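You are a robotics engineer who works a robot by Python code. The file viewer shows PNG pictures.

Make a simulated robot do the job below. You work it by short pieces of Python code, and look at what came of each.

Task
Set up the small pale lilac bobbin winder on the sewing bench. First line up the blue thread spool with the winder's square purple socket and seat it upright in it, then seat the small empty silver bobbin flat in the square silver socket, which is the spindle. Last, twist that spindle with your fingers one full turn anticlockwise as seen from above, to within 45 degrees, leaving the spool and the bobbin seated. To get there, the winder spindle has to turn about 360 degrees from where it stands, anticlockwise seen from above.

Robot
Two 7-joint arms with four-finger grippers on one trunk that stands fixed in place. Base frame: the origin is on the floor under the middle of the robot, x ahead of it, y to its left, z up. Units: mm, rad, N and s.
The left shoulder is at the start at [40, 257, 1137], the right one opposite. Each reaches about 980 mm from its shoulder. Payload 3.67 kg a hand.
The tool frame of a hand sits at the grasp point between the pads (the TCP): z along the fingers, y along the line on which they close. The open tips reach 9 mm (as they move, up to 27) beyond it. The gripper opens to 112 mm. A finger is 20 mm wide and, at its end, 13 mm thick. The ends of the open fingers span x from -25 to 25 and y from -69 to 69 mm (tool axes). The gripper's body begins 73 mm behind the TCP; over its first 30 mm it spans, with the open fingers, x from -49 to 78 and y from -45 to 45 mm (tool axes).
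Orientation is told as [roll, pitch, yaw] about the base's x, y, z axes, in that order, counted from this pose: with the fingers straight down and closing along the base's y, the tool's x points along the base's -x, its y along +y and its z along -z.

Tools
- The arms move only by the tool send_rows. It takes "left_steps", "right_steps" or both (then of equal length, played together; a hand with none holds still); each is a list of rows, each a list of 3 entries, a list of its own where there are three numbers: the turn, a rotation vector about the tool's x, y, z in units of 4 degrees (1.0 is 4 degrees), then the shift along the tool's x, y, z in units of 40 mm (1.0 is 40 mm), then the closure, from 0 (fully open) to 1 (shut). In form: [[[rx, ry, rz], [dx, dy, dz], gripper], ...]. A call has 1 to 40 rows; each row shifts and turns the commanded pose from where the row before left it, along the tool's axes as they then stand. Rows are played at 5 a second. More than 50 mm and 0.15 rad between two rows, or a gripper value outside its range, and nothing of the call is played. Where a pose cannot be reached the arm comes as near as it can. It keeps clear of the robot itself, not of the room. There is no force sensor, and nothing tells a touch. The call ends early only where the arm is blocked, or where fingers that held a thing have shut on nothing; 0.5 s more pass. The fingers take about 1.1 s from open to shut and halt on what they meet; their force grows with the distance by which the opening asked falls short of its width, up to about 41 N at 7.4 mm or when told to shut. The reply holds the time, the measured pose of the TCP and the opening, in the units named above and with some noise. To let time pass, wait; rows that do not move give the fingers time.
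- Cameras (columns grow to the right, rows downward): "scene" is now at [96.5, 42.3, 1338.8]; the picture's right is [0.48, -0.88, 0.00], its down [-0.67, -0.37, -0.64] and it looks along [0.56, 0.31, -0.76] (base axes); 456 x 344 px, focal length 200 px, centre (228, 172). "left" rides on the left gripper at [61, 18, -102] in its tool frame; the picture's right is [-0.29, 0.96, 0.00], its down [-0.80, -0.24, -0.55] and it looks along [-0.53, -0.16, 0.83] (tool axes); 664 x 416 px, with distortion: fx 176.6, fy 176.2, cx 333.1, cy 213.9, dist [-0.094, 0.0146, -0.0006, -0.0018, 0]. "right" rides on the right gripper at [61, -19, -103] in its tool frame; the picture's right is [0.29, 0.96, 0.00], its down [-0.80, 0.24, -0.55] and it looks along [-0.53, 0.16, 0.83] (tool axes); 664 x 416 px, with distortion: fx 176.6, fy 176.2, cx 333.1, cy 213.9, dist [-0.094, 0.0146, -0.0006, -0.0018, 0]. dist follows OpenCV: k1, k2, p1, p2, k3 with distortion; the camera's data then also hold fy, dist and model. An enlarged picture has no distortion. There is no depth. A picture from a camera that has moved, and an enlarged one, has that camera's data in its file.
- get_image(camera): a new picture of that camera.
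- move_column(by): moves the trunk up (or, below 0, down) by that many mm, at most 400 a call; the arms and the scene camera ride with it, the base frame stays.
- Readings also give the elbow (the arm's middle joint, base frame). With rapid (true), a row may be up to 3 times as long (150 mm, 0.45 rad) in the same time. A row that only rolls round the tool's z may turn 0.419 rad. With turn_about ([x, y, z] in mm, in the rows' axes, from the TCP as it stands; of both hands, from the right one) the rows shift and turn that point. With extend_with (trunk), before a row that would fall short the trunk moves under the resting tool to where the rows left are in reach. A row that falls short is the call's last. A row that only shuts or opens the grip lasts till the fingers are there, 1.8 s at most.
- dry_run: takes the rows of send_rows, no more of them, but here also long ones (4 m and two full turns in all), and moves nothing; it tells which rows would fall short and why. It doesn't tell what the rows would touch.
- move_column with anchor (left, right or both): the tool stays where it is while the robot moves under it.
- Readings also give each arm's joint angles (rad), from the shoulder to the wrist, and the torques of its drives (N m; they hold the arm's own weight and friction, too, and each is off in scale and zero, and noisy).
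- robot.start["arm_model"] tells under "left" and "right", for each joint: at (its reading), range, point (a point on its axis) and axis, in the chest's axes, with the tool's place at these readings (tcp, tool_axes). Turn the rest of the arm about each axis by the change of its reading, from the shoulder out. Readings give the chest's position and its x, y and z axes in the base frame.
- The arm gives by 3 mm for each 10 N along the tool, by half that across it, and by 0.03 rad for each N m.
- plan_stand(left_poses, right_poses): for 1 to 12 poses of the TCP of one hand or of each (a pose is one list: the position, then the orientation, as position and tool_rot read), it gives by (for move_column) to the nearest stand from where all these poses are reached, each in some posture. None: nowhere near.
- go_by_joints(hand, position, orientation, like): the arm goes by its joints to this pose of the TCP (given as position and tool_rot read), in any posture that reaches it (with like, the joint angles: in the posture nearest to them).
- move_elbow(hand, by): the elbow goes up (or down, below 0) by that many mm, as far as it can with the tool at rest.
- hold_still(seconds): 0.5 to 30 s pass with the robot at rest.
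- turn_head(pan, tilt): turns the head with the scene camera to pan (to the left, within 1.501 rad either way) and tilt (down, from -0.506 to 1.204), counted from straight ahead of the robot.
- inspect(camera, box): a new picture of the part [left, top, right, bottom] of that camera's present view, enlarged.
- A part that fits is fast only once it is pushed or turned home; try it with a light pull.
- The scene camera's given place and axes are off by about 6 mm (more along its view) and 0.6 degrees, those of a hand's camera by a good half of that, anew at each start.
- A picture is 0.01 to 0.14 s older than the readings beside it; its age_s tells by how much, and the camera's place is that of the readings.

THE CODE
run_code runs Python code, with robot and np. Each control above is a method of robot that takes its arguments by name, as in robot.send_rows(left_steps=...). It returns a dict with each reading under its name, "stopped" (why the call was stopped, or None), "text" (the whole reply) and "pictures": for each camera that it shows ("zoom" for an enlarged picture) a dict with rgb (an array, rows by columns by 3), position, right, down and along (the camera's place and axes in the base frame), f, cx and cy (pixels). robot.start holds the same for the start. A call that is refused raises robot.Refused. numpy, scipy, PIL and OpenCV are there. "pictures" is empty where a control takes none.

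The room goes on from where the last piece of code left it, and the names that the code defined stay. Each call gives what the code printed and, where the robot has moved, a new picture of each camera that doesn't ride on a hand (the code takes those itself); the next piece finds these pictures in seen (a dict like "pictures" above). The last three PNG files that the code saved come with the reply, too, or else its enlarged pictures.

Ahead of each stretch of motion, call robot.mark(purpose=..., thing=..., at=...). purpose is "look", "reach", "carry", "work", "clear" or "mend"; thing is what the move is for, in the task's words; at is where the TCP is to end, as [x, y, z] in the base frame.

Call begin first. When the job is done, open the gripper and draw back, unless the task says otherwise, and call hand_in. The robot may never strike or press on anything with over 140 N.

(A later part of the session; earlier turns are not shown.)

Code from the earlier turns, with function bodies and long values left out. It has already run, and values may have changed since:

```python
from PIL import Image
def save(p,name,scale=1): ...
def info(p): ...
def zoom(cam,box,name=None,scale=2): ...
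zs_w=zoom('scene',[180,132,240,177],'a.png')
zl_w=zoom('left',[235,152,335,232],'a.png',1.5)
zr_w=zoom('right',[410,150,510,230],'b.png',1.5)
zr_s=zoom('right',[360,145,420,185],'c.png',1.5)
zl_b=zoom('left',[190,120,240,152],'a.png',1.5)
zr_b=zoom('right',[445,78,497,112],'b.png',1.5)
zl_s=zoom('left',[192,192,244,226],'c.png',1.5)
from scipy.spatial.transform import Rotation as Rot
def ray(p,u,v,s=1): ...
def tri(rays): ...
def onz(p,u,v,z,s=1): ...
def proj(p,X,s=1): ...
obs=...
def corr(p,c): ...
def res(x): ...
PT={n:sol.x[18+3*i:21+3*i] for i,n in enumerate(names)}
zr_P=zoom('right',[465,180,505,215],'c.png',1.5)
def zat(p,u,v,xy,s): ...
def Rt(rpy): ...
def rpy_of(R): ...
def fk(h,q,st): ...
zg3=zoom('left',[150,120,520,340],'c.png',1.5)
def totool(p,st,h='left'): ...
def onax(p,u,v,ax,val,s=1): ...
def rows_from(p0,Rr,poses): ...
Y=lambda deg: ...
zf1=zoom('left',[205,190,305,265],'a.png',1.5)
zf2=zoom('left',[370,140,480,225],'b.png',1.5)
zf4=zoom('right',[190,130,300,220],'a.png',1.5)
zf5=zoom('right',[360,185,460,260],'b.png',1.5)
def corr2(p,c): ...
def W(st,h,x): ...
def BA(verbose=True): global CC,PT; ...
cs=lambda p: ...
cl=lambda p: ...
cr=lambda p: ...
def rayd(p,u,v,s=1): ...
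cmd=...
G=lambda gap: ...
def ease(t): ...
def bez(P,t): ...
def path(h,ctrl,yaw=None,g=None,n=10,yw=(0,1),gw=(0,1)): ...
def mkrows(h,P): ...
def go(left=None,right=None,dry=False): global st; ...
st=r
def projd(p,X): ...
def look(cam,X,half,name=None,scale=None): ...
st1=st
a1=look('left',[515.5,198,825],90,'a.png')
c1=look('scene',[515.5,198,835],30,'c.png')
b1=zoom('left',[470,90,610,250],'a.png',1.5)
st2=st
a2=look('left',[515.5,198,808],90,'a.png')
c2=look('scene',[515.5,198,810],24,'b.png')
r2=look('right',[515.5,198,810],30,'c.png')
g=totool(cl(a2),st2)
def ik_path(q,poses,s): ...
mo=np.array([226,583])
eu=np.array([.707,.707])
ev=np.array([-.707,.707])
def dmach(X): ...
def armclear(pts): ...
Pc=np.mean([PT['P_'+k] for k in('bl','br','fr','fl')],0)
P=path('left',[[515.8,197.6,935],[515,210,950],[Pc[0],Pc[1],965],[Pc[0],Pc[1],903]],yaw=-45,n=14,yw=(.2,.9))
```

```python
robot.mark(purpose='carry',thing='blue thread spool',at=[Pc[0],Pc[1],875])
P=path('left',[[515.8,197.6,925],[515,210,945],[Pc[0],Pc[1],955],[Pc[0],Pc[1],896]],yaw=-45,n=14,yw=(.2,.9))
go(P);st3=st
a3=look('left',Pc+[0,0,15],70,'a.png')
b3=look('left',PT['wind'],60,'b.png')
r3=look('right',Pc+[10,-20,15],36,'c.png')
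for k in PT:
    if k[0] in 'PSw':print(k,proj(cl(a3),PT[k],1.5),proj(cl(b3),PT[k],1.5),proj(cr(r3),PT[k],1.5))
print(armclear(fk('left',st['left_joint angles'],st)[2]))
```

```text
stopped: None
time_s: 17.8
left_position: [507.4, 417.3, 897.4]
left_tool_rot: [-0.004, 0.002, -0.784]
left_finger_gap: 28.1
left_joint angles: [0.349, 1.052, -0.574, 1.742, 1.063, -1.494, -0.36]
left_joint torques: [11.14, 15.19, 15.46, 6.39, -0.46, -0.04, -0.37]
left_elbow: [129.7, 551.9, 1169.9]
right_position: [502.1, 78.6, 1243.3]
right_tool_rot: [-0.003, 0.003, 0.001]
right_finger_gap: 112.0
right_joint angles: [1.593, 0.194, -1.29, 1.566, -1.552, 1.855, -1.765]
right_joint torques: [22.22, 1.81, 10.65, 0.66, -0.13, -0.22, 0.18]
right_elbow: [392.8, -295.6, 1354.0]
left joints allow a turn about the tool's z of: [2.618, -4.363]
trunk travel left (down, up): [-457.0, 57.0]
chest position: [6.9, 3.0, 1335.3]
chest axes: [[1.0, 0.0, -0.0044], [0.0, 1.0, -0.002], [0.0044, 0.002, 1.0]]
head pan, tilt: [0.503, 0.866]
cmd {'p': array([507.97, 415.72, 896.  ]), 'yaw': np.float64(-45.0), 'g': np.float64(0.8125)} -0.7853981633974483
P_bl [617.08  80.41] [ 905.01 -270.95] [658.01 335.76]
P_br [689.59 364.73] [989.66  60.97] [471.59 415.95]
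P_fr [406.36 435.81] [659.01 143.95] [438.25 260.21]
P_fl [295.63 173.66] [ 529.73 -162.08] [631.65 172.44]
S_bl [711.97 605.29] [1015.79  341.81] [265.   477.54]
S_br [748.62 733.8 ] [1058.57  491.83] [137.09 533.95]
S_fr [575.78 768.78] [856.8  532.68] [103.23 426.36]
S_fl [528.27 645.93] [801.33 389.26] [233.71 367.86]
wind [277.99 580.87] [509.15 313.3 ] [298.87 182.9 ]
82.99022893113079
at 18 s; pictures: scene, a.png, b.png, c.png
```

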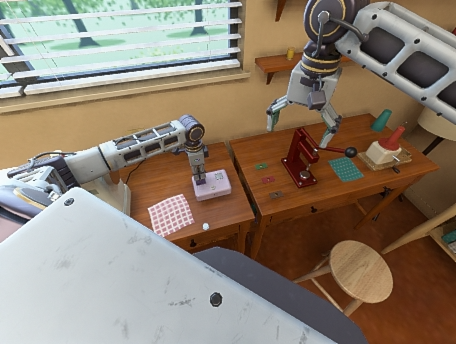

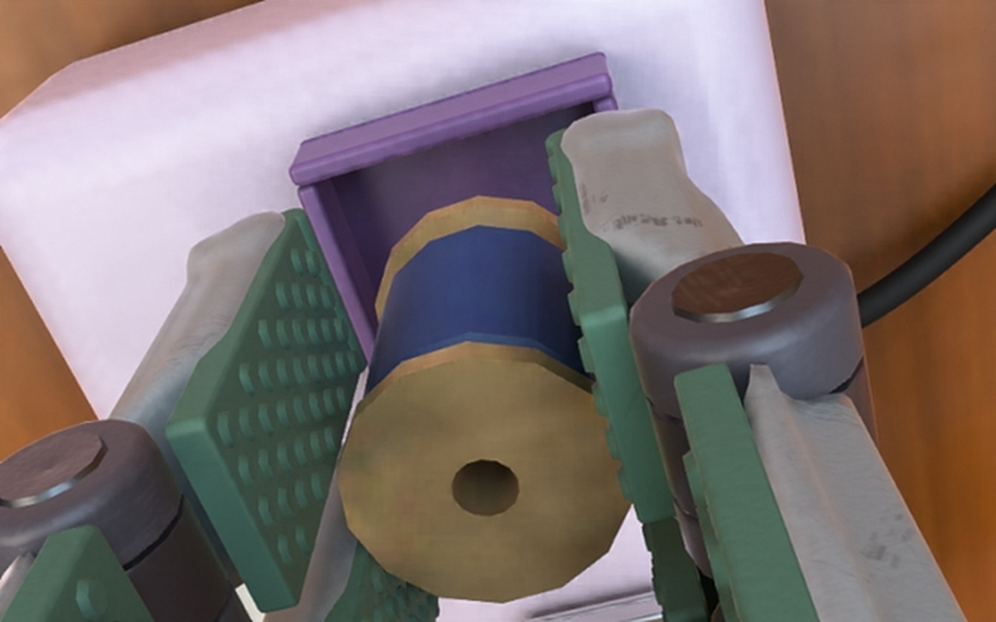

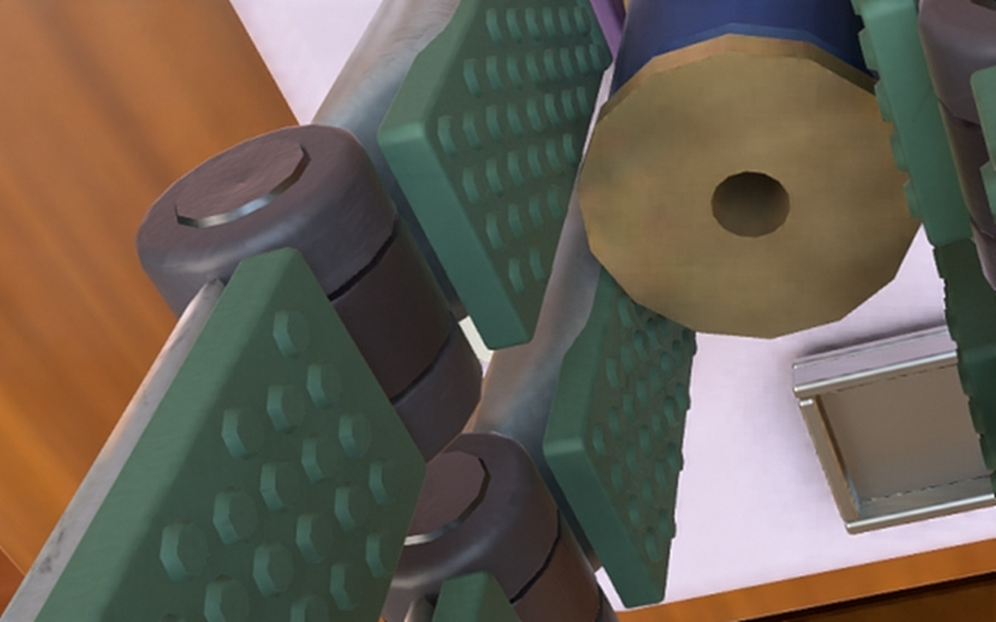

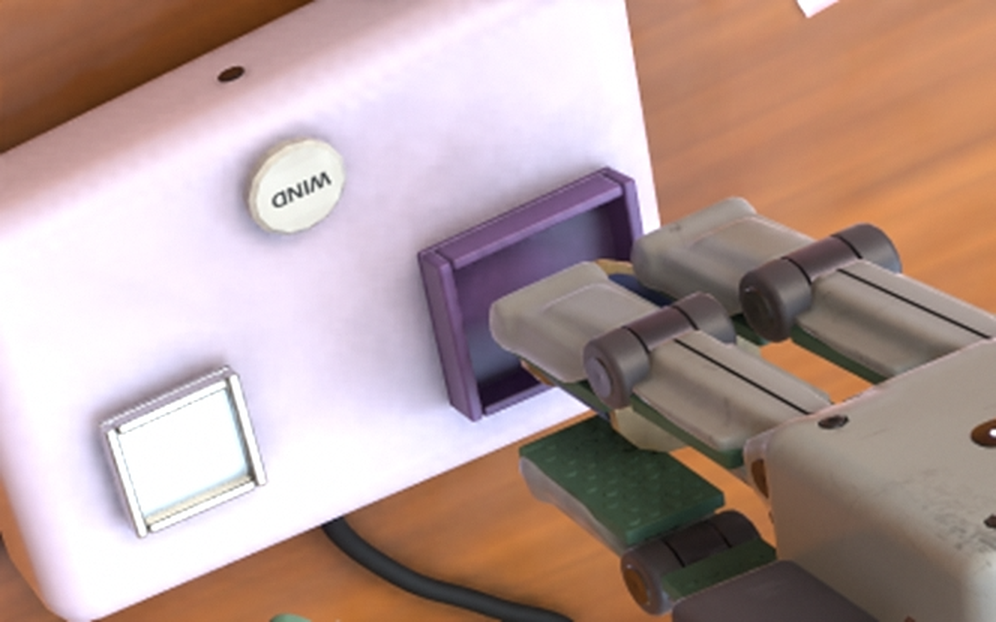

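```python
obs['P_fl']+=[('l',a3,288,170,1.5)];obs['P_bl']+=[('l',a3,612,75,1.5)]
obs['S_fl']+=[('l',b3,792,387,1.5),('r',r3,235,372,1.5)];obs['S_fr']+=[('l',b3,847,534,1.5),('r',r3,105,431,1.5)]
obs['S_bl']+=[('r',r3,268,482,1.5)];obs['S_br']+=[('r',r3,139,538,1.5)];obs['wind']+=[('r',r3,300,187,1.5)]
BA()
Pc=np.mean([PT['P_'+k] for k in('bl','br','fr','fl')],0)
fl=onz(cl(a3),288,170,Pc[2],1.5);bl=onz(cl(a3),612,75,Pc[2],1.5)
Pc2=(fl+bl)/2+21.5*np.array([.707,-.707,0]);print(Pc,Pc2,np.linalg.norm(fl-bl))
sp=onax(totool(cl(a3),st3),485,487,0,0,1.5);print(sp)
tgt=(Pc+Pc2)/2-Y(-45)@np.array([0,sp[1],0]);tgt[2]=Pc[2]-9+42-1.5-1.5
print(tgt)
assert np.linalg.norm(tgt[:2]-cmd['left']['p'][:2])<3
robot.mark(purpose='carry',thing='blue thread spool',at=list(tgt))
P=path('left',[[tgt[0],tgt[1],888],tgt],n=6)
go(P);st4=st
a4=look('left',Pc+[0,0,15],70,'a.png')
c4=look('scene',Pc+[0,0,15],22,'b.png')
r4=look('right',Pc+[10,-20,15],36,'c.png')
print(armclear(fk('left',st['left_joint angles'],st)[2]))
```

```text
cost 25.30649217047749
[[ 1.78  4.3  -4.6  -0.04 -0.6   0.17]
 [ 2.84 -2.76  1.26 -0.03  0.02 -0.37]
 [ 0.2   1.92  2.67  0.25 -0.21 -0.16]]
P_bl [507.44 445.98 842.04] [0.23 0.56 0.19 0.37]
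P_br [537.95 416.08 841.11] [0.58 0.37 0.34]
P_fr [507.19 385.41 841.2 ] [0.33 0.28 0.19]
P_fl [476.56 415.23 842.08] [0.22 0.32 0.29 0.38]
S_bl [567.46 378.61 838.37] [0.24 0.25 0.61 0.24 0.47]
S_br [590.48 356.28 837.89] [0.49 0.62 0.43 0.13]
S_fr [567.12 333.02 838.27] [0.16 0.54 0.59 0.66 0.35]
S_fl [544.64 355.53 838.29] [0.43 1.03 0.23 0.22 0.68 0.25]
wind [501.53 346.64 836.76] [0.12 0.11 0.28 0.2 ]
spool [515.22 197.79 822.03] [0.24 0.29 0.29 0.44 0.6 ]
bob [351.84 291.47 792.34] [0.1  0.08 0.12]
cloth [347.68 343.42 781.91] [0.15 0.11 0.08]
[0.28 0.08 0.13 0.22 0.1  0.13 0.43 0.29 0.21 0.1  0.27 0.12 0.29 0.05
 0.31 0.13 0.2  0.3  0.13 0.28 0.64 0.35]
P [507.29 415.67 841.61] [[  43.58   42.73   43.44   42.76]
 [  44.87  -44.42 -135.09  135.76]]
S [567.43 355.86 838.21] [[  32.46   32.07   32.97   31.81]
 [  45.31  -44.12 -135.13  134.96]]
[507.29 415.67 841.61] [506.93 415.47 841.61] 43.88592414114295
[-0.   -1.24  0.69]
[507.98 416.45 871.61]
stopped: None
time_s: 19.1
left_position: [507.4, 417.3, 875.0]
left_tool_rot: [-0.004, 0.0, -0.784]
left_finger_gap: 28.1
left_joint angles: [0.337, 1.031, -0.592, 1.705, 1.037, -1.459, -0.372]
left_joint torques: [10.46, 13.78, 13.78, 7.15, -0.66, 0.36, -0.32]
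left_elbow: [131.7, 549.7, 1158.9]
right_position: [502.1, 78.7, 1243.3]
right_tool_rot: [-0.003, 0.003, 0.001]
right_finger_gap: 112.0
right_joint angles: [1.593, 0.192, -1.29, 1.566, -1.552, 1.855, -1.765]
right_joint torques: [21.42, 1.37, 11.08, 0.62, -0.1, -0.27, 0.1]
right_elbow: [388.6, -292.9, 1354.6]
left joints allow a turn about the tool's z of: [2.618, -4.363]
trunk travel left (down, up): [-457.0, 57.0]
chest position: [6.9, 3.1, 1335.3]
chest axes: [[1.0, 0.0, -0.0044], [0.0, 1.0, -0.002], [0.0044, 0.002, 1.0]]
head pan, tilt: [0.503, 0.866]
cmd {'p': array([507.98, 416.45, 871.61]), 'yaw': np.float64(-45.0), 'g': np.float64(0.8125)} -0.7853981633974483
73.39600025115416
at 19 s; pictures: scene, a.png, b.png, c.png
```

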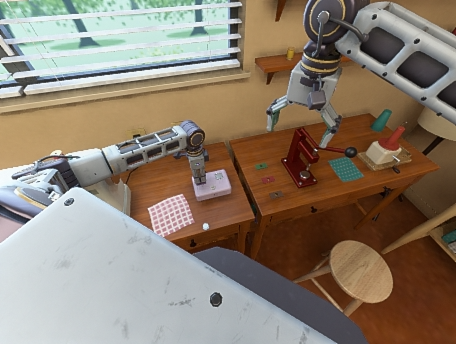

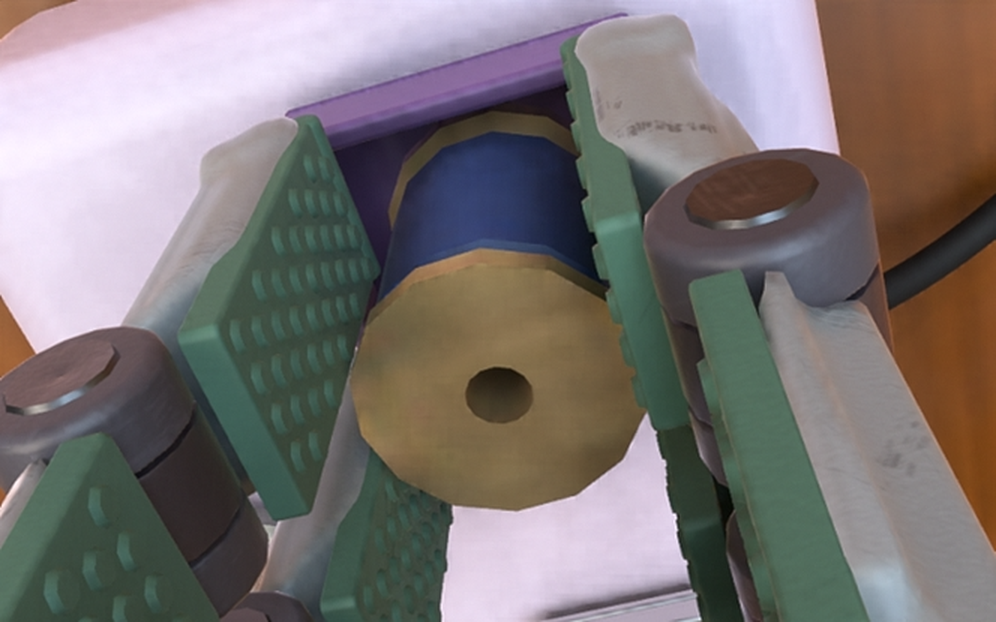

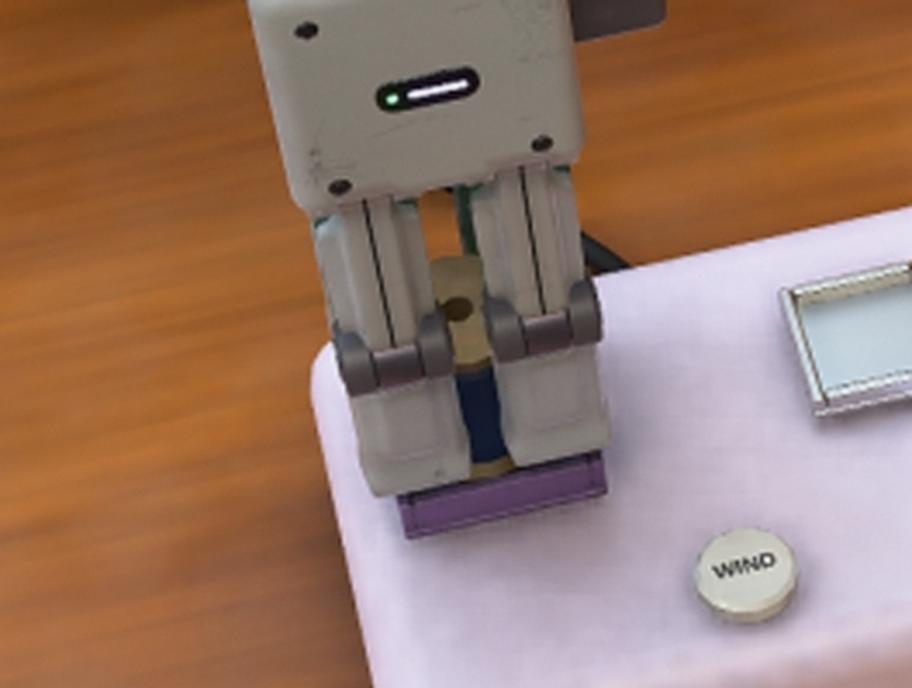

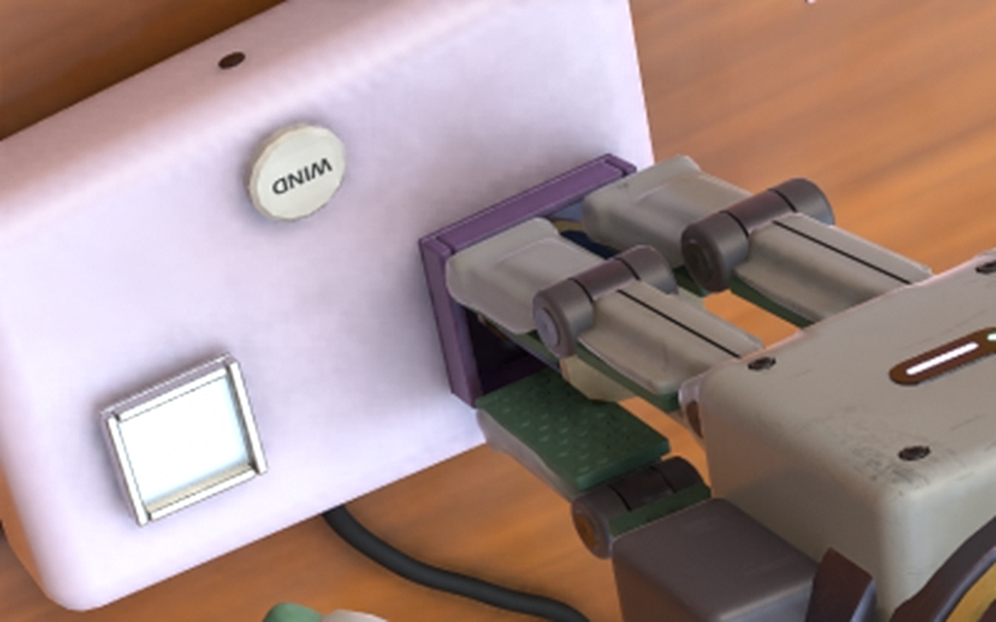

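```python
B=PT['bob'].copy();c=cmd['left']['p']
sv=dict(cmd['left']);cmd['left']['g']=G(46)
P=path('left',[[c[0],c[1],950],[c[0],c[1],960],[B[0],B[1],950],[B[0],B[1],845]],yaw=-110,n=16,yw=(.27,1))
cmd['left']=sv
P=[(c,-45,G(46))]+P
for (p,yw,_),(q,pts) in zip(P,ik_path(st['left_joint angles'],P,st)):print(p,round(yw),q,pts[3],round(armclear(pts)))
go(P,dry=True)
```

```text
[507.98 416.45 871.61] -45 [ 0.34  1.02 -0.6   1.7   1.03 -1.46 -0.37] [ 133.16  547.84 1158.42] 72
[507.98 416.45 874.95] -45 [ 0.34  1.03 -0.59  1.7   1.04 -1.46 -0.37] [ 133.08  548.61 1159.63] 73
[507.93 416.41 884.41] -45 [ 0.34  1.04 -0.58  1.72  1.05 -1.48 -0.37] [ 132.88  550.71 1163.05] 77
[507.4  415.98 899.08] -45 [ 0.35  1.05 -0.57  1.74  1.06 -1.5  -0.36] [ 132.44  553.92 1168.37] 84
[504.27 413.48 917.65] -45 [ 0.35  1.08 -0.56  1.78  1.09 -1.52 -0.34] [ 130.76  558.35 1175.53] 93
[493.07 404.52 934.5 ] -46 [ 0.34  1.11 -0.54  1.85  1.11 -1.54 -0.31] [ 125.16  564.43 1184.3 ] 103
[474.4  389.57 941.73] -49 [ 0.3   1.15 -0.53  1.93  1.13 -1.54 -0.3 ] [ 116.65  570.67 1192.89] 111
[453.43 372.78 941.79] -54 [ 0.27  1.18 -0.54  2.01  1.13 -1.52 -0.33] [ 108.43  575.82 1200.42] 117
[432.03 355.66 937.33] -60 [ 0.23  1.21 -0.55  2.08  1.12 -1.49 -0.38] [ 101.58  579.59 1206.29] 123
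[411.27 339.04 929.34] -68 [ 0.21  1.23 -0.58  2.14  1.09 -1.47 -0.45] [  96.33  581.81 1209.55] 126
[392.17 323.74 918.2 ] -76 [ 0.18  1.23 -0.62  2.19  1.05 -1.44 -0.54] [  92.52  582.39 1209.48] 127
[375.86 310.69 904.23] -84 [ 0.16  1.23 -0.66  2.22  1.01 -1.42 -0.64] [  89.88  581.45 1206.09] 125
[363.56 300.84 888.16] -92 [ 0.15  1.22 -0.7   2.23  0.96 -1.4  -0.75] [  88.2   579.29 1200.26] 122
[356.04 294.83 871.78] -99 [ 0.15  1.2  -0.74  2.22  0.92 -1.37 -0.85] [  87.42  576.53 1193.65] 119
[352.75 292.19 857.73] -105 [ 0.15  1.18 -0.77  2.2   0.89 -1.35 -0.95] [  87.39  573.95 1187.99] 116
[351.91 291.52 848.34] -109 [ 0.15  1.17 -0.79  2.18  0.87 -1.34 -1.01] [  87.72  572.16 1184.32] 113
[351.84 291.47 845.  ] -110 [ 0.15  1.17 -0.8   2.17  0.87 -1.34 -1.04] [  87.91  571.51 1183.05] 112
every row is in reach {'left_steps': (np.float64(27.767656941972163), np.float64(8.298912306531598))}
at 19 s; pictures: scene
```

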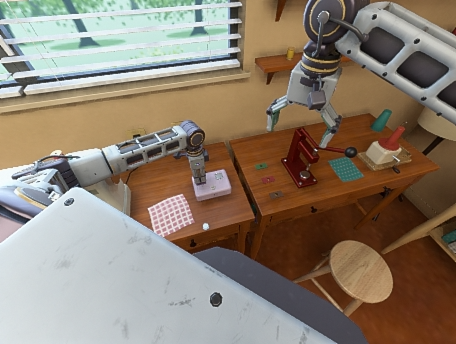

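```python
robot.mark(purpose='clear',thing='blue thread spool',at=[c[0],c[1],915])
sv=dict(cmd['left']);cmd['left']['g']=G(46);cmd['left']['p']=c+[0,0,1.5]
P=[(c+[0,0,1.5],-45,G(46))]+path('left',[[c[0],c[1],915]],n=4);cmd['left']=sv
go(P);st5=st
a5=look('left',Pc+[0,0,15],70,'a.png')
assert st['stopped'] is None
robot.mark(purpose='reach',thing='small empty silver bobbin',at=[B[0],B[1],813])
P=path('left',[[470,385,925],[B[0],B[1],925],[B[0],B[1],843]],yaw=-110,g=G(42),n=13,yw=(0,1),gw=(.5,.55))
go(P);st6=st
a6=look('left',B+[0,0,8],70,'b.png')
r6=look('right',B+[0,0,8],30,'c.png')
print(proj(cl(a6),B,1.5),proj(cr(r6),B,1.5),proj(cl(a6),PT['cloth'],1.5))
```

```text
stopped: None
time_s: 20.5
left_position: [507.7, 416.8, 918.2]
left_tool_rot: [-0.004, 0.0, -0.784]
left_finger_gap: 45.7
left_joint angles: [0.356, 1.075, -0.555, 1.772, 1.087, -1.524, -0.351]
left_joint torques: [10.42, 16.32, 15.62, 6.61, -0.39, -0.01, -0.29]
left_elbow: [128.8, 558.3, 1174.6]
right_position: [502.3, 78.7, 1243.2]
right_tool_rot: [-0.003, 0.003, 0.001]
right_finger_gap: 112.0
right_joint angles: [1.593, 0.192, -1.29, 1.564, -1.552, 1.855, -1.765]
right_joint torques: [21.9, 1.85, 10.88, 0.57, -0.1, -0.21, 0.16]
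right_elbow: [388.6, -292.9, 1354.6]
left joints allow a turn about the tool's z of: [2.618, -4.363]
trunk travel left (down, up): [-457.0, 57.0]
chest position: [7.0, 3.1, 1335.3]
chest axes: [[1.0, 0.0, -0.0045], [0.0, 1.0, -0.002], [0.0045, 0.002, 1.0]]
head pan, tilt: [0.503, 0.866]
cmd {'p': array([507.98, 416.45, 915.  ]), 'yaw': np.float64(-45.0), 'g': np.float64(0.5892857142857143)} -0.7853981633974483
stopped: None
time_s: 23.5
left_position: [353.1, 292.2, 844.2]
left_tool_rot: [-0.003, 0.001, -1.921]
left_finger_gap: 41.7
left_joint angles: [0.154, 1.169, -0.805, 2.169, 0.866, -1.333, -1.038]
left_joint torques: [7.32, 12.87, 11.38, 8.04, -0.41, 0.17, -0.2]
left_elbow: [85.3, 570.1, 1185.2]
right_position: [502.1, 78.7, 1243.3]
right_tool_rot: [-0.003, 0.003, 0.001]
right_finger_gap: 112.0
right_joint angles: [1.593, 0.192, -1.29, 1.562, -1.552, 1.855, -1.766]
right_joint torques: [21.83, 2.2, 10.56, 0.95, -0.1, -0.18, 0.15]
right_elbow: [388.6, -292.9, 1354.6]
left joints allow a turn about the tool's z of: [2.094, -5.061]
trunk travel left (down, up): [-457.0, 57.0]
chest position: [5.5, 2.1, 1336.2]
chest axes: [[1.0, 0.0, -0.0039], [0.0, 1.0, -0.0017], [0.0039, 0.0017, 1.0]]
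head pan, tilt: [0.503, 0.866]
cmd {'p': array([351.84, 291.47, 843.  ]), 'yaw': np.float64(-110.0), 'g': np.float64(0.625)} -1.9198621771937625
[502.16 295.19] [468.67 334.94] [224.75 -34.59]
at 23 s; pictures: scene, a.png, b.png, c.png
```

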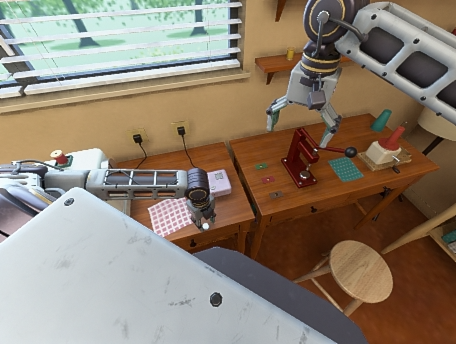

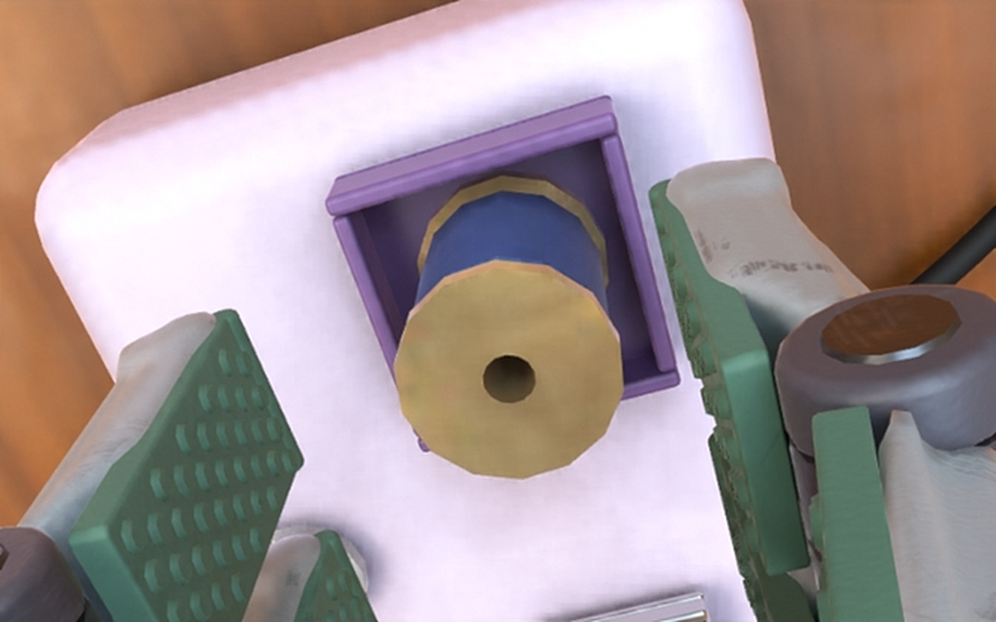

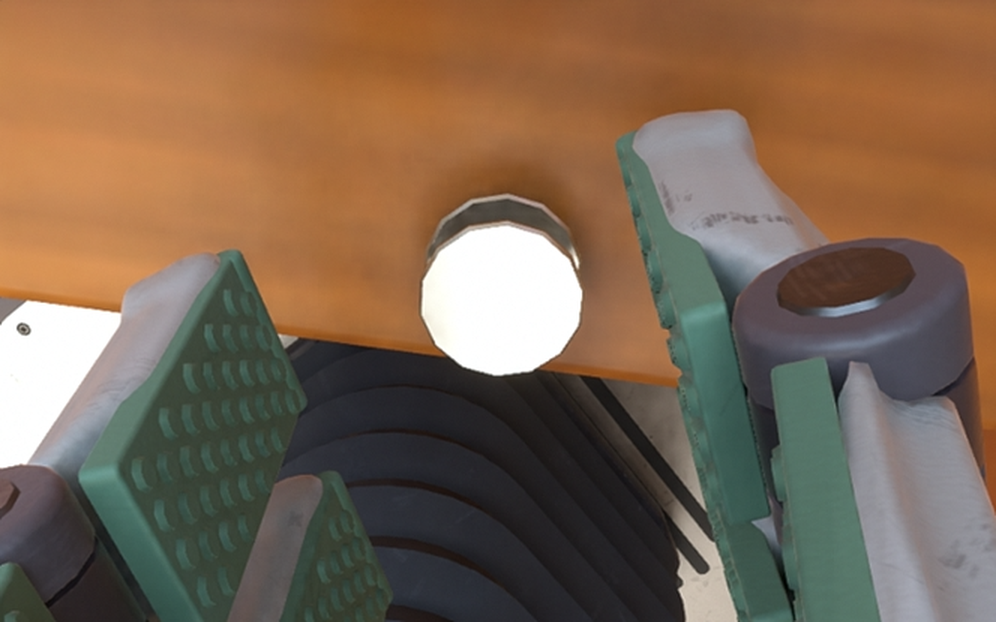

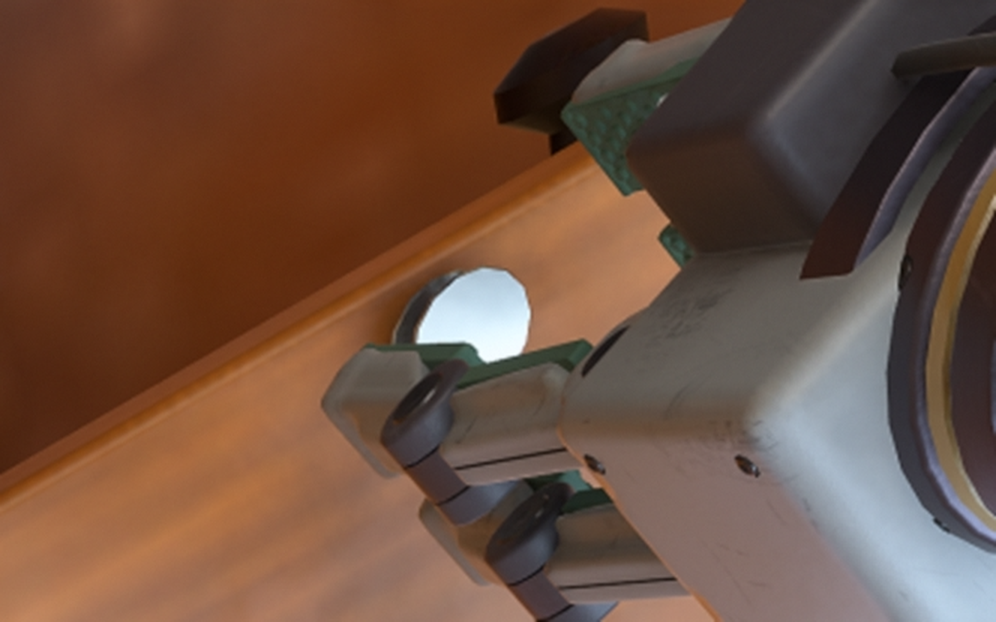

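```python
c6=look('scene',B,20,'a.png')
print(proj(cs(c6),B,2),proj(cs(c6),PT['cloth'],2))
obs['bob']+=[('l',a6,501,300,1.5),('r',r6,473,318,1.5)]
obs['P_fl']+=[('l',a5,325,202,1.5)];obs['P_bl']+=[('l',a5,616,116,1.5)];obs['P_br']+=[('l',a5,681,386,1.5)];obs['P_fr']+=[('l',a5,420,453,1.5)]
BA()
g=totool(cl(a6),st6)
for uv,x in[((238,251),24.8),((307,406),5.2),((338,472),-5.2),((393,598),-24.8),((615,141),24.8)]:print(onax(g,*uv,0,x,1.5))
g=totool(cr(r6),st6)
print([proj(g,[x,y,26],1.5) for x,y in[(-24.8,21),(-5.2,21),(5.2,21),(-24.8,-21)]])
print(onz(cl(a6),501,300,PT['bob'][2],1.5),np.linalg.norm(onz(cl(a6),420,300,PT['bob'][2],1.5)-onz(cl(a6),583,300,PT['bob'][2],1.5)))
```

```text
[473.88 363.79] [224.18 277.76]
cost 58.08735919156194
[[ 0.32  5.2  -4.98  0.05 -0.45  0.18]
 [ 2.9  -3.04  1.04 -0.16 -0.05 -0.32]
 [ 0.3   1.78  2.73  0.2  -0.25 -0.13]]
P_bl [508.03 445.49 842.28] [0.42 0.42 0.26 1.15 1.36]
P_br [538.45 415.12 841.93] [0.24 0.99 0.51 1.36]
P_fr [507.58 384.47 842.03] [0.46 0.85 0.26 1.23]
P_fl [477.11 414.81 842.25] [0.28 0.14 0.31 1.14 1.32]
S_bl [567.67 378.08 838.82] [0.31 0.25 0.65 0.15 0.61]
S_br [590.63 355.75 838.43] [0.56 0.54 0.3  0.32]
S_fr [567.23 332.6  838.69] [0.27 0.32 0.33 0.87 0.65]
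S_fl [544.82 355.12 838.62] [0.31 1.13 0.19 0.26 1.01 0.54]
wind [501.82 346.2  837.17] [0.15 0.27 0.32 0.36]
spool [515.26 197.4  822.63] [0.33 0.43 0.19 0.52 0.24]
bob [351.47 291.02 792.76] [0.45 0.6  0.83 0.22 1.65]
cloth [348.03 343.18 782.07] [0.21 0.15 0.27]
[0.29 0.2  0.12 0.28 0.13 0.13 0.4  0.22 0.19 0.21 0.29 0.11 0.34 0.03
 0.36 0.1  0.2  0.28 0.09 0.27 0.63 0.55]
P [507.79 414.97 842.12] [[  43.56   42.99   43.5    43.  ]
 [  44.78  -44.95 -135.2   135.12]]
S [567.59 355.39 838.64] [[  32.4    32.03   32.92   31.78]
 [  45.13  -44.2  -135.3   134.86]]
[ 24.8  -21.41  19.9 ]
[  5.2  -21.75  20.82]
[ -5.2  -22.29  22.87]
[-24.8  -22.31  22.53]
[24.8  18.94 19.79]
[array([359.43, 346.03]), array([423.61, 420.02]), array([456.91, 458.41]), array([548.4 , 121.05])]
[351.29 291.15 792.76] 21.947377490443678
at 23 s; pictures: a.png
```

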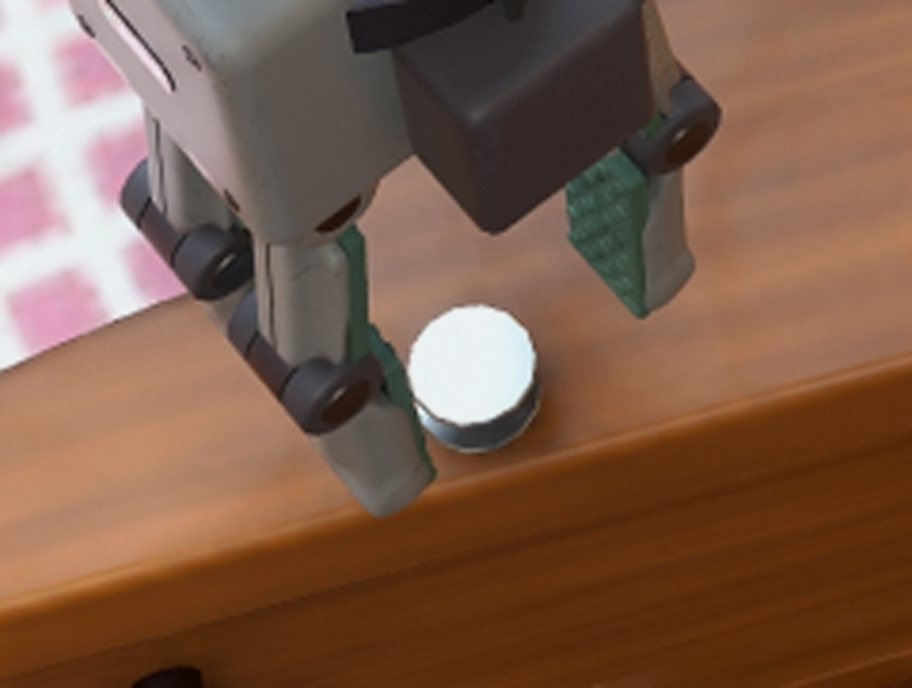

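```python
s0=robot.start
LP=[(zl_w,s0),(zl_b,s0),(zl_s,s0),(zf1,s0),(zf2,s0),(zg3,s0),(a1,st1),(b1,st1),(a2,st2),(a3,st3),(b3,st3),(a4,st4),(a5,st5),(a6,st6)]
RP=[(zr_w,s0),(zr_b,s0),(zr_s,s0),(zf4,s0),(zf5,s0),(zr_P,s0),(r2,st2),(r3,st3),(r4,st4),(r6,st6)]
for p,s in LP:g=totool(p,s);print('L',g['position'],g['along']*100,g['right']*100)
for p,s in RP:g=totool(p,s,'right');print('R',g['position'],g['along']*100,g['right']*100)
for p in(zs_w,c1,c2,c4,c6):print('S',p['position'],p['along']*100,p['right']*100)
```

```text
L [  63.32   18.94 -102.25] [-53.12 -16.11  83.19] [-28.77  95.77   0.18]
L [  63.32   18.94 -102.25] [-53.12 -16.11  83.19] [-28.77  95.77   0.18]
L [  63.32   18.94 -102.25] [-53.12 -16.11  83.19] [-28.77  95.77   0.18]
L [  63.32   18.94 -102.25] [-53.12 -16.11  83.19] [-28.77  95.77   0.18]
L [  63.32   18.94 -102.25] [-53.12 -16.11  83.19] [-28.77  95.77   0.18]
L [  63.32   18.94 -102.25] [-53.12 -16.11  83.19] [-28.77  95.77   0.18]
L [  62.52   19.75 -103.07] [-52.92 -16.28  83.27] [-28.8   95.76   0.42]
L [  62.52   19.75 -103.07] [-52.92 -16.28  83.27] [-28.8   95.76   0.42]
L [  63.71   17.94 -103.77] [-52.98 -15.92  83.3 ] [-28.68  95.8    0.06]
L [  62.83   17.5  -102.85] [-53.07 -16.    83.23] [-28.9   95.73  -0.02]
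L [  62.83   17.5  -102.85] [-53.07 -16.    83.23] [-28.9   95.73  -0.02]
L [  62.2    17.5  -101.67] [-52.9  -16.    83.33] [-28.95  95.72  -0.01]
L [  61.85   18.7  -102.38] [-53.11 -16.06  83.19] [-29.    95.7   -0.04]
L [  61.55   16.64 -102.19] [-53.21 -16.04  83.14] [-28.96  95.72  -0.06]
R [  61.62  -18.44 -101.36] [-53.18  16.04  83.16] [28.68 95.8  -0.13]
R [  61.62  -18.44 -101.36] [-53.18  16.04  83.16] [28.68 95.8  -0.13]
R [  61.62  -18.44 -101.36] [-53.18  16.04  83.16] [28.68 95.8  -0.13]
R [  61.62  -18.44 -101.36] [-53.18  16.04  83.16] [28.68 95.8  -0.13]
R [  61.62  -18.44 -101.36] [-53.18  16.04  83.16] [28.68 95.8  -0.13]
R [  61.62  -18.44 -101.36] [-53.18  16.04  83.16] [28.68 95.8  -0.13]
R [  60.82  -18.14 -101.46] [-53.04  16.08  83.24] [28.74 95.78 -0.18]
R [  60.72  -18.14 -101.46] [-53.05  16.09  83.24] [28.74 95.78 -0.19]
R [  60.82  -18.14 -101.46] [-53.05  16.08  83.23] [28.74 95.78 -0.18]
R [  60.82  -18.04 -101.46] [-53.05  16.08  83.23] [28.75 95.78 -0.18]
S [  96.5   42.3 1338.8] [ 56.48  31.01 -76.48] [ 48.15 -87.64   0.02]
S [  98.3   40.9 1539.5] [ 56.43  31.11 -76.47] [ 48.15 -87.64  -0.12]
S [  98.3   40.7 1539.5] [ 56.43  31.12 -76.47] [ 48.16 -87.64  -0.13]
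S [  97.9   42.1 1539.6] [ 56.45  31.05 -76.48] [ 48.16 -87.64  -0.04]
S [  97.2   41.8 1539.6] [ 56.49  31.07 -76.45] [ 48.16 -87.64  -0.04]
at 23 s; pictures: none, as the robot has not moved
```

```python
obs['bob']+=[('s',c6,473,365,2)]
MOUNT={'left':totool(zl_w,s0),'right':totool(zr_w,s0,'right')}
def viaTCP(p,s,h='left'):
    R=Rt(s[h+'_tool_rot']);q=dict(p);m=MOUNT[h]
    q['position']=np.array(s[h+'_position'])+R@m['position']
    for k in('right','down','along'):q[k]=R@m[k]
    return q
obsA={k:list(v) for k,v in obs.items()}
def swap(o):
    for L,h in((LP,'left'),(RP,'right')):
        for p,s in L:
            if p is o[1]:return (o[0],viaTCP(p,s,h))+tuple(o[2:])
    return o
obsB={k:[swap(o) for o in v] for k,v in obs.items()}
print('B');obs=obsB;BA();CB,PB=CC,PT
print('A');obs=obsA;BA();CA,PA=CC,PT
```

```text
B
cost 43.08304655808917
[[ 0.66  4.78 -5.15 -0.   -0.49  0.19]
 [ 2.59 -2.78  1.19 -0.15  0.08 -0.17]
 [ 0.19  1.55  3.16  0.13 -0.22 -0.15]]
P_bl [508.27 446.19 841.57] [0.29 0.73 0.22 1.   0.57]
P_br [538.58 415.67 841.26] [0.36 0.78 0.42 0.8 ]
P_fr [507.65 384.97 841.38] [0.28 0.72 0.22 0.81]
P_fl [477.31 415.46 841.51] [0.17 0.37 0.28 0.85 0.54]
S_bl [568.13 378.51 838.06] [0.22 0.23 0.45 0.2  0.54]
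S_br [591.24 356.11 837.52] [0.41 0.59 0.31 0.37]
S_fr [567.97 332.98 837.56] [0.13 0.42 0.14 0.44 0.61]
S_fl [545.4  355.63 837.63] [0.36 1.13 0.26 0.56 0.63 0.53]
wind [502.23 346.62 836.29] [0.2  0.27 0.11 0.34]
spool [515.46 197.55 821.66] [0.21 0.05 0.22 0.2  0.28]
bob [352.16 291.44 791.14] [0.38 0.28 0.51 1.23 1.88 0.07]
cloth [348.24 343.82 780.88] [0.17 0.09 0.16]
[0.32 0.17 0.04 0.32 0.24 0.25 0.08 0.17 0.19 0.17 0.29 0.11 0.29 0.16
 0.37 0.08 0.27 0.2  0.15 0.22 0.56 0.62]
P [507.95 415.57 841.43] [[  43.63   43.02   43.58   43.01]
 [  44.8   -45.2  -135.22  134.86]]
S [568.19 355.81 837.69] [[  32.26   32.19   32.81   31.98]
 [  45.19  -44.11 -135.17  134.92]]
A
cost 58.6061297532895
[[ 0.41  4.92 -5.08  0.02 -0.46  0.19]
 [ 2.89 -3.03  1.07 -0.14 -0.05 -0.33]
 [ 0.3   1.78  2.76  0.2  -0.25 -0.13]]
P_bl [508.   445.5  842.23] [0.46 0.42 0.25 1.13 1.37]
P_br [538.42 415.14 841.87] [0.25 0.99 0.51 1.39]
P_fr [507.56 384.49 841.98] [0.47 0.85 0.25 1.25]
P_fl [477.09 414.82 842.2 ] [0.3  0.14 0.31 1.12 1.34]
S_bl [567.65 378.12 838.75] [0.28 0.25 0.64 0.15 0.61]
S_br [590.62 355.79 838.34] [0.55 0.54 0.32 0.33]
S_fr [567.22 332.62 838.61] [0.26 0.32 0.34 0.85 0.66]
S_fl [544.8  355.15 838.56] [0.34 1.13 0.18 0.26 0.98 0.54]
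wind [501.79 346.22 837.11] [0.17 0.27 0.32 0.36]
spool [515.24 197.41 822.53] [0.33 0.45 0.15 0.51 0.27]
bob [351.52 291.   792.81] [0.29 0.56 0.77 0.29 1.72 0.39]
cloth [347.98 343.19 782.04] [0.25 0.17 0.29]
[0.28 0.19 0.12 0.26 0.14 0.14 0.42 0.26 0.15 0.22 0.27 0.11 0.34 0.04
 0.36 0.09 0.19 0.27 0.09 0.26 0.64 0.57]
P [507.77 414.99 842.07] [[  43.56   42.98   43.5    43.  ]
 [  44.79  -44.94 -135.2   135.13]]
S [567.57 355.42 838.56] [[  32.4    32.03   32.93   31.78]
 [  45.14  -44.2  -135.28  134.87]]
at 23 s; pictures: none, as the robot has not moved
```

```python
CC={k:(CA[k]+CB[k])/2 for k in CA};PT={k:(PA[k]+PB[k])/2 for k in PA}
def tcam(p):
    q=dict(p)
    for k in('position','right','down','along'):q[k]=MOUNT['left'][k]
    return cl(q)
robot.mark(purpose='reach',thing='small empty silver bobbin',at=[351.6,291.1,812])
P=path('left',[[351.5,291.1,811.3]],n=5)
P+=[(P[-1][0],P[-1][1],G(14))]
go(P);st7=st
a7=look('left',B,60,'a.png')
c7=look('scene',B,20,'b.png')
r7=look('right',B+[0,0,8],24,'c.png')
g=tcam(a7)
print([proj(g,x,1.5) for x in([0,0,20.5],[24.8,-10,26.5],[5.2,-10,26.5],[24.8,10,26.5])])
```

```text
stopped: None
time_s: 26.2
left_position: [351.7, 291.1, 812.3]
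left_tool_rot: [-0.002, -0.001, -1.919]
left_finger_gap: 20.5
left_joint angles: [0.14, 1.122, -0.836, 2.101, 0.817, -1.293, -1.052]
left_joint torques: [7.02, 13.61, 11.43, 8.4, -0.3, 0.08, -0.24]
left_elbow: [85.5, 562.3, 1164.2]
right_position: [502.2, 78.7, 1243.2]
right_tool_rot: [-0.003, 0.003, 0.001]
right_finger_gap: 112.0
right_joint angles: [1.593, 0.192, -1.29, 1.562, -1.552, 1.855, -1.766]
right_joint torques: [21.01, 2.02, 10.55, 0.44, -0.08, -0.25, 0.11]
right_elbow: [388.6, -292.9, 1354.6]
left joints allow a turn about the tool's z of: [2.094, -5.061]
trunk travel left (down, up): [-457.0, 57.0]
chest position: [5.5, 2.1, 1336.2]
chest axes: [[1.0, 0.0, -0.004], [0.0, 1.0, -0.0017], [0.004, 0.0017, 1.0]]
head pan, tilt: [0.503, 0.866]
cmd {'p': array([351.5, 291.1, 811.3]), 'yaw': np.float64(-110.0), 'g': 0.875} -1.9198621771937625
[array([497.38, 337.01]), array([313.99, 103.71]), array([385.96, 287.72]), array([524.27,  42.47])]
at 26 s; pictures: scene, a.png, b.png, c.png
```

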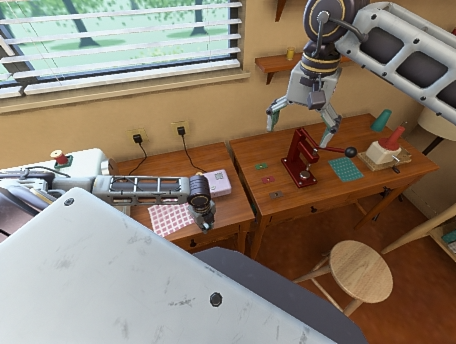

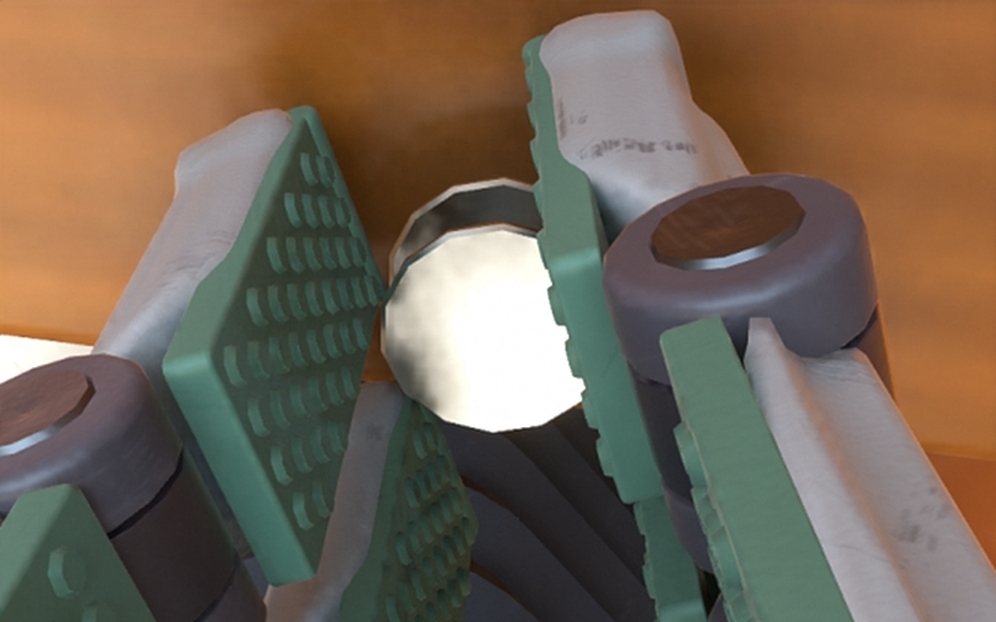

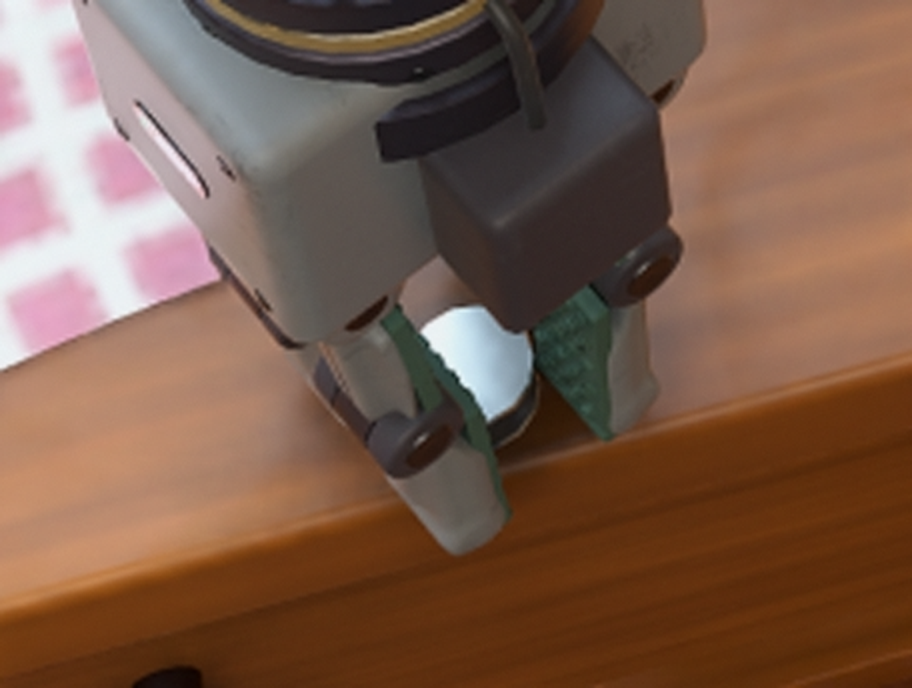

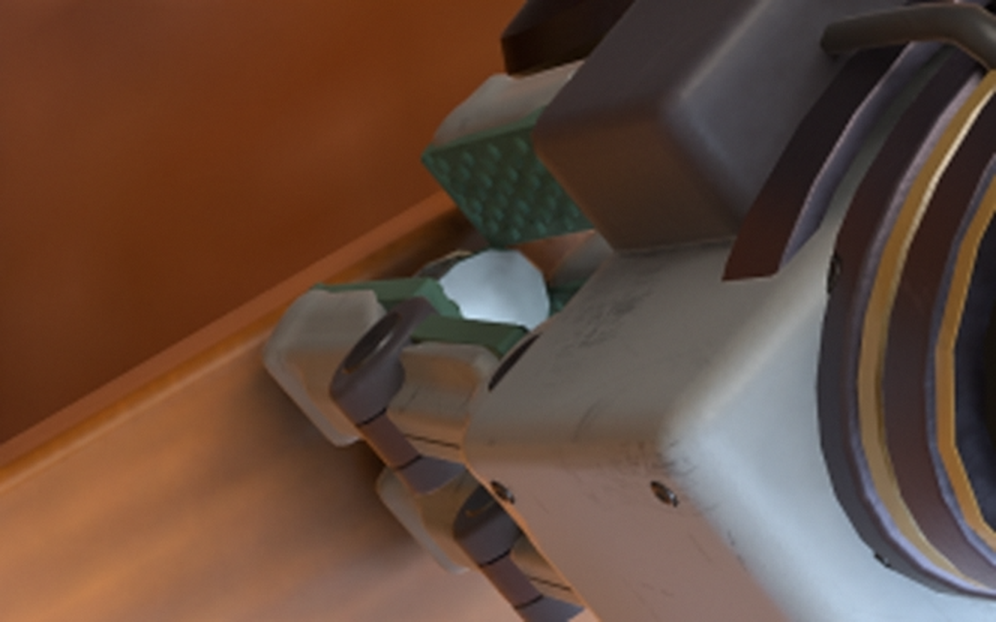

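```python
from PIL import ImageDraw
def overlay(p,g,curves,name,s=1.5):
    im=Image.fromarray(p['rgb']);im=im.resize((int(im.width*s),int(im.height*s)),Image.LANCZOS);d=ImageDraw.Draw(im)
    for cv,col in curves:
        uv=proj(g,np.array(cv),s);d.line([tuple(x) for x in uv],fill=col,width=1)
    im.save(name)
def circ(c,r):
    t=np.linspace(0,2*np.pi,50);return np.array(c)+r*np.c_[np.cos(t),np.sin(t),0*t]
def sq(c,w,deg):
    t=np.radians(deg+45+90*np.arange(5));return np.array(c)+w/2**.5*np.c_[np.cos(t),np.sin(t),0*t]
bt=onax(g,491,329,0,0,1.5);print(bt)
overlay(a7,g,[(circ(bt,11),'red'),(circ(bt+[0,0,11],11),'lime')],'a.png')
Sc=np.mean([PT['S_'+k] for k in('bl','br','fr','fl')],0);print(Sc)
c=cmd['left']['p']
P=path('left',[[c[0],c[1],915],[480,280,925],[Sc[0],Sc[1]-15,935],[Sc[0],Sc[1],915],[Sc[0],Sc[1],883]],yaw=-180,n=15,yw=(.08,.95))
T=[(np.array([Sc[0],Sc[1],860]),y,.7) for y in np.linspace(-180,180,25)]
for (p,yw,_),(q,pts) in zip(P,ik_path(st['left_joint angles'],P,st)):print(p,round(yw),q,pts[3],round(armclear(pts)),round(np.linalg.norm(p[:2]-Pc[:2])))
go(P,dry=True);go(P+T,dry=True)
```

```text
[ 0.   -0.68 22.4 ]
[567.88 355.61 838.13]
[351.57 291.09 815.21] -110 [ 0.14  1.13 -0.83  2.11  0.82 -1.3  -1.05] [  86.8   562.99 1169.56] 108 199
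[352.63 291.02 826.16] -111 [ 0.15  1.14 -0.82  2.13  0.84 -1.31 -1.06] [  87.72  565.52 1174.54] 110 199
[356.95 290.83 842.59] -114 [ 0.17  1.16 -0.81  2.15  0.87 -1.34 -1.11] [  90.69  568.33 1180.9 ] 111 195
[367.4  290.74 861.79] -118 [ 0.21  1.16 -0.8   2.17  0.91 -1.37 -1.19] [  96.7   569.55 1185.44] 113 188
[385.26 291.43 880.22] -124 [ 0.27  1.15 -0.8   2.15  0.96 -1.42 -1.32] [ 106.26  567.9  1185.87] 113 174
[409.15 293.7  895.46] -131 [ 0.34  1.13 -0.79  2.12  0.99 -1.46 -1.47] [ 119.    563.46 1182.84] 112 157
[436.62 298.02 906.93] -139 [ 0.41  1.09 -0.8   2.05  1.03 -1.5  -1.65] [ 133.9   557.07 1178.57] 111 137
[465.5  304.52 914.87] -147 [ 0.47  1.05 -0.8   1.98  1.05 -1.52 -1.83] [ 149.73  549.66 1174.8 ] 109 119
[493.96 313.11 919.55] -155 [ 0.54  1.01 -0.82  1.89  1.06 -1.54 -2.02] [ 165.33  541.94 1172.24] 108 103
[520.42 323.49 920.99] -163 [ 0.59  0.98 -0.83  1.8   1.07 -1.55 -2.21] [ 179.67  534.45 1170.86] 108 93
[543.24 335.08 918.68] -169 [ 0.64  0.95 -0.85  1.71  1.07 -1.54 -2.37] [ 191.73  527.66 1170.13] 108 88
[560.03 346.59 911.01] -174 [ 0.67  0.93 -0.86  1.64  1.07 -1.53 -2.51] [ 200.13  522.14 1169.04] 108 87
[567.05 353.85 897.73] -178 [ 0.67  0.91 -0.87  1.58  1.07 -1.5  -2.61] [ 203.19  518.7  1166.57] 106 86
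[567.87 355.52 886.91] -180 [ 0.67  0.9  -0.88  1.56  1.06 -1.48 -2.65] [ 203.47  516.81 1163.96] 104 85
[567.88 355.61 883.  ] -180 [ 0.66  0.9  -0.89  1.56  1.06 -1.47 -2.65] [ 203.48  516.01 1162.77] 103 85
every row is in reach {'left_steps': (np.float64(30.64052573701617), np.float64(8.020661454282882))}
every row is in reach {'left_steps': (np.float64(30.64052573701617), np.float64(15.000000000000014))}
at 26 s; pictures: scene, a.png
```

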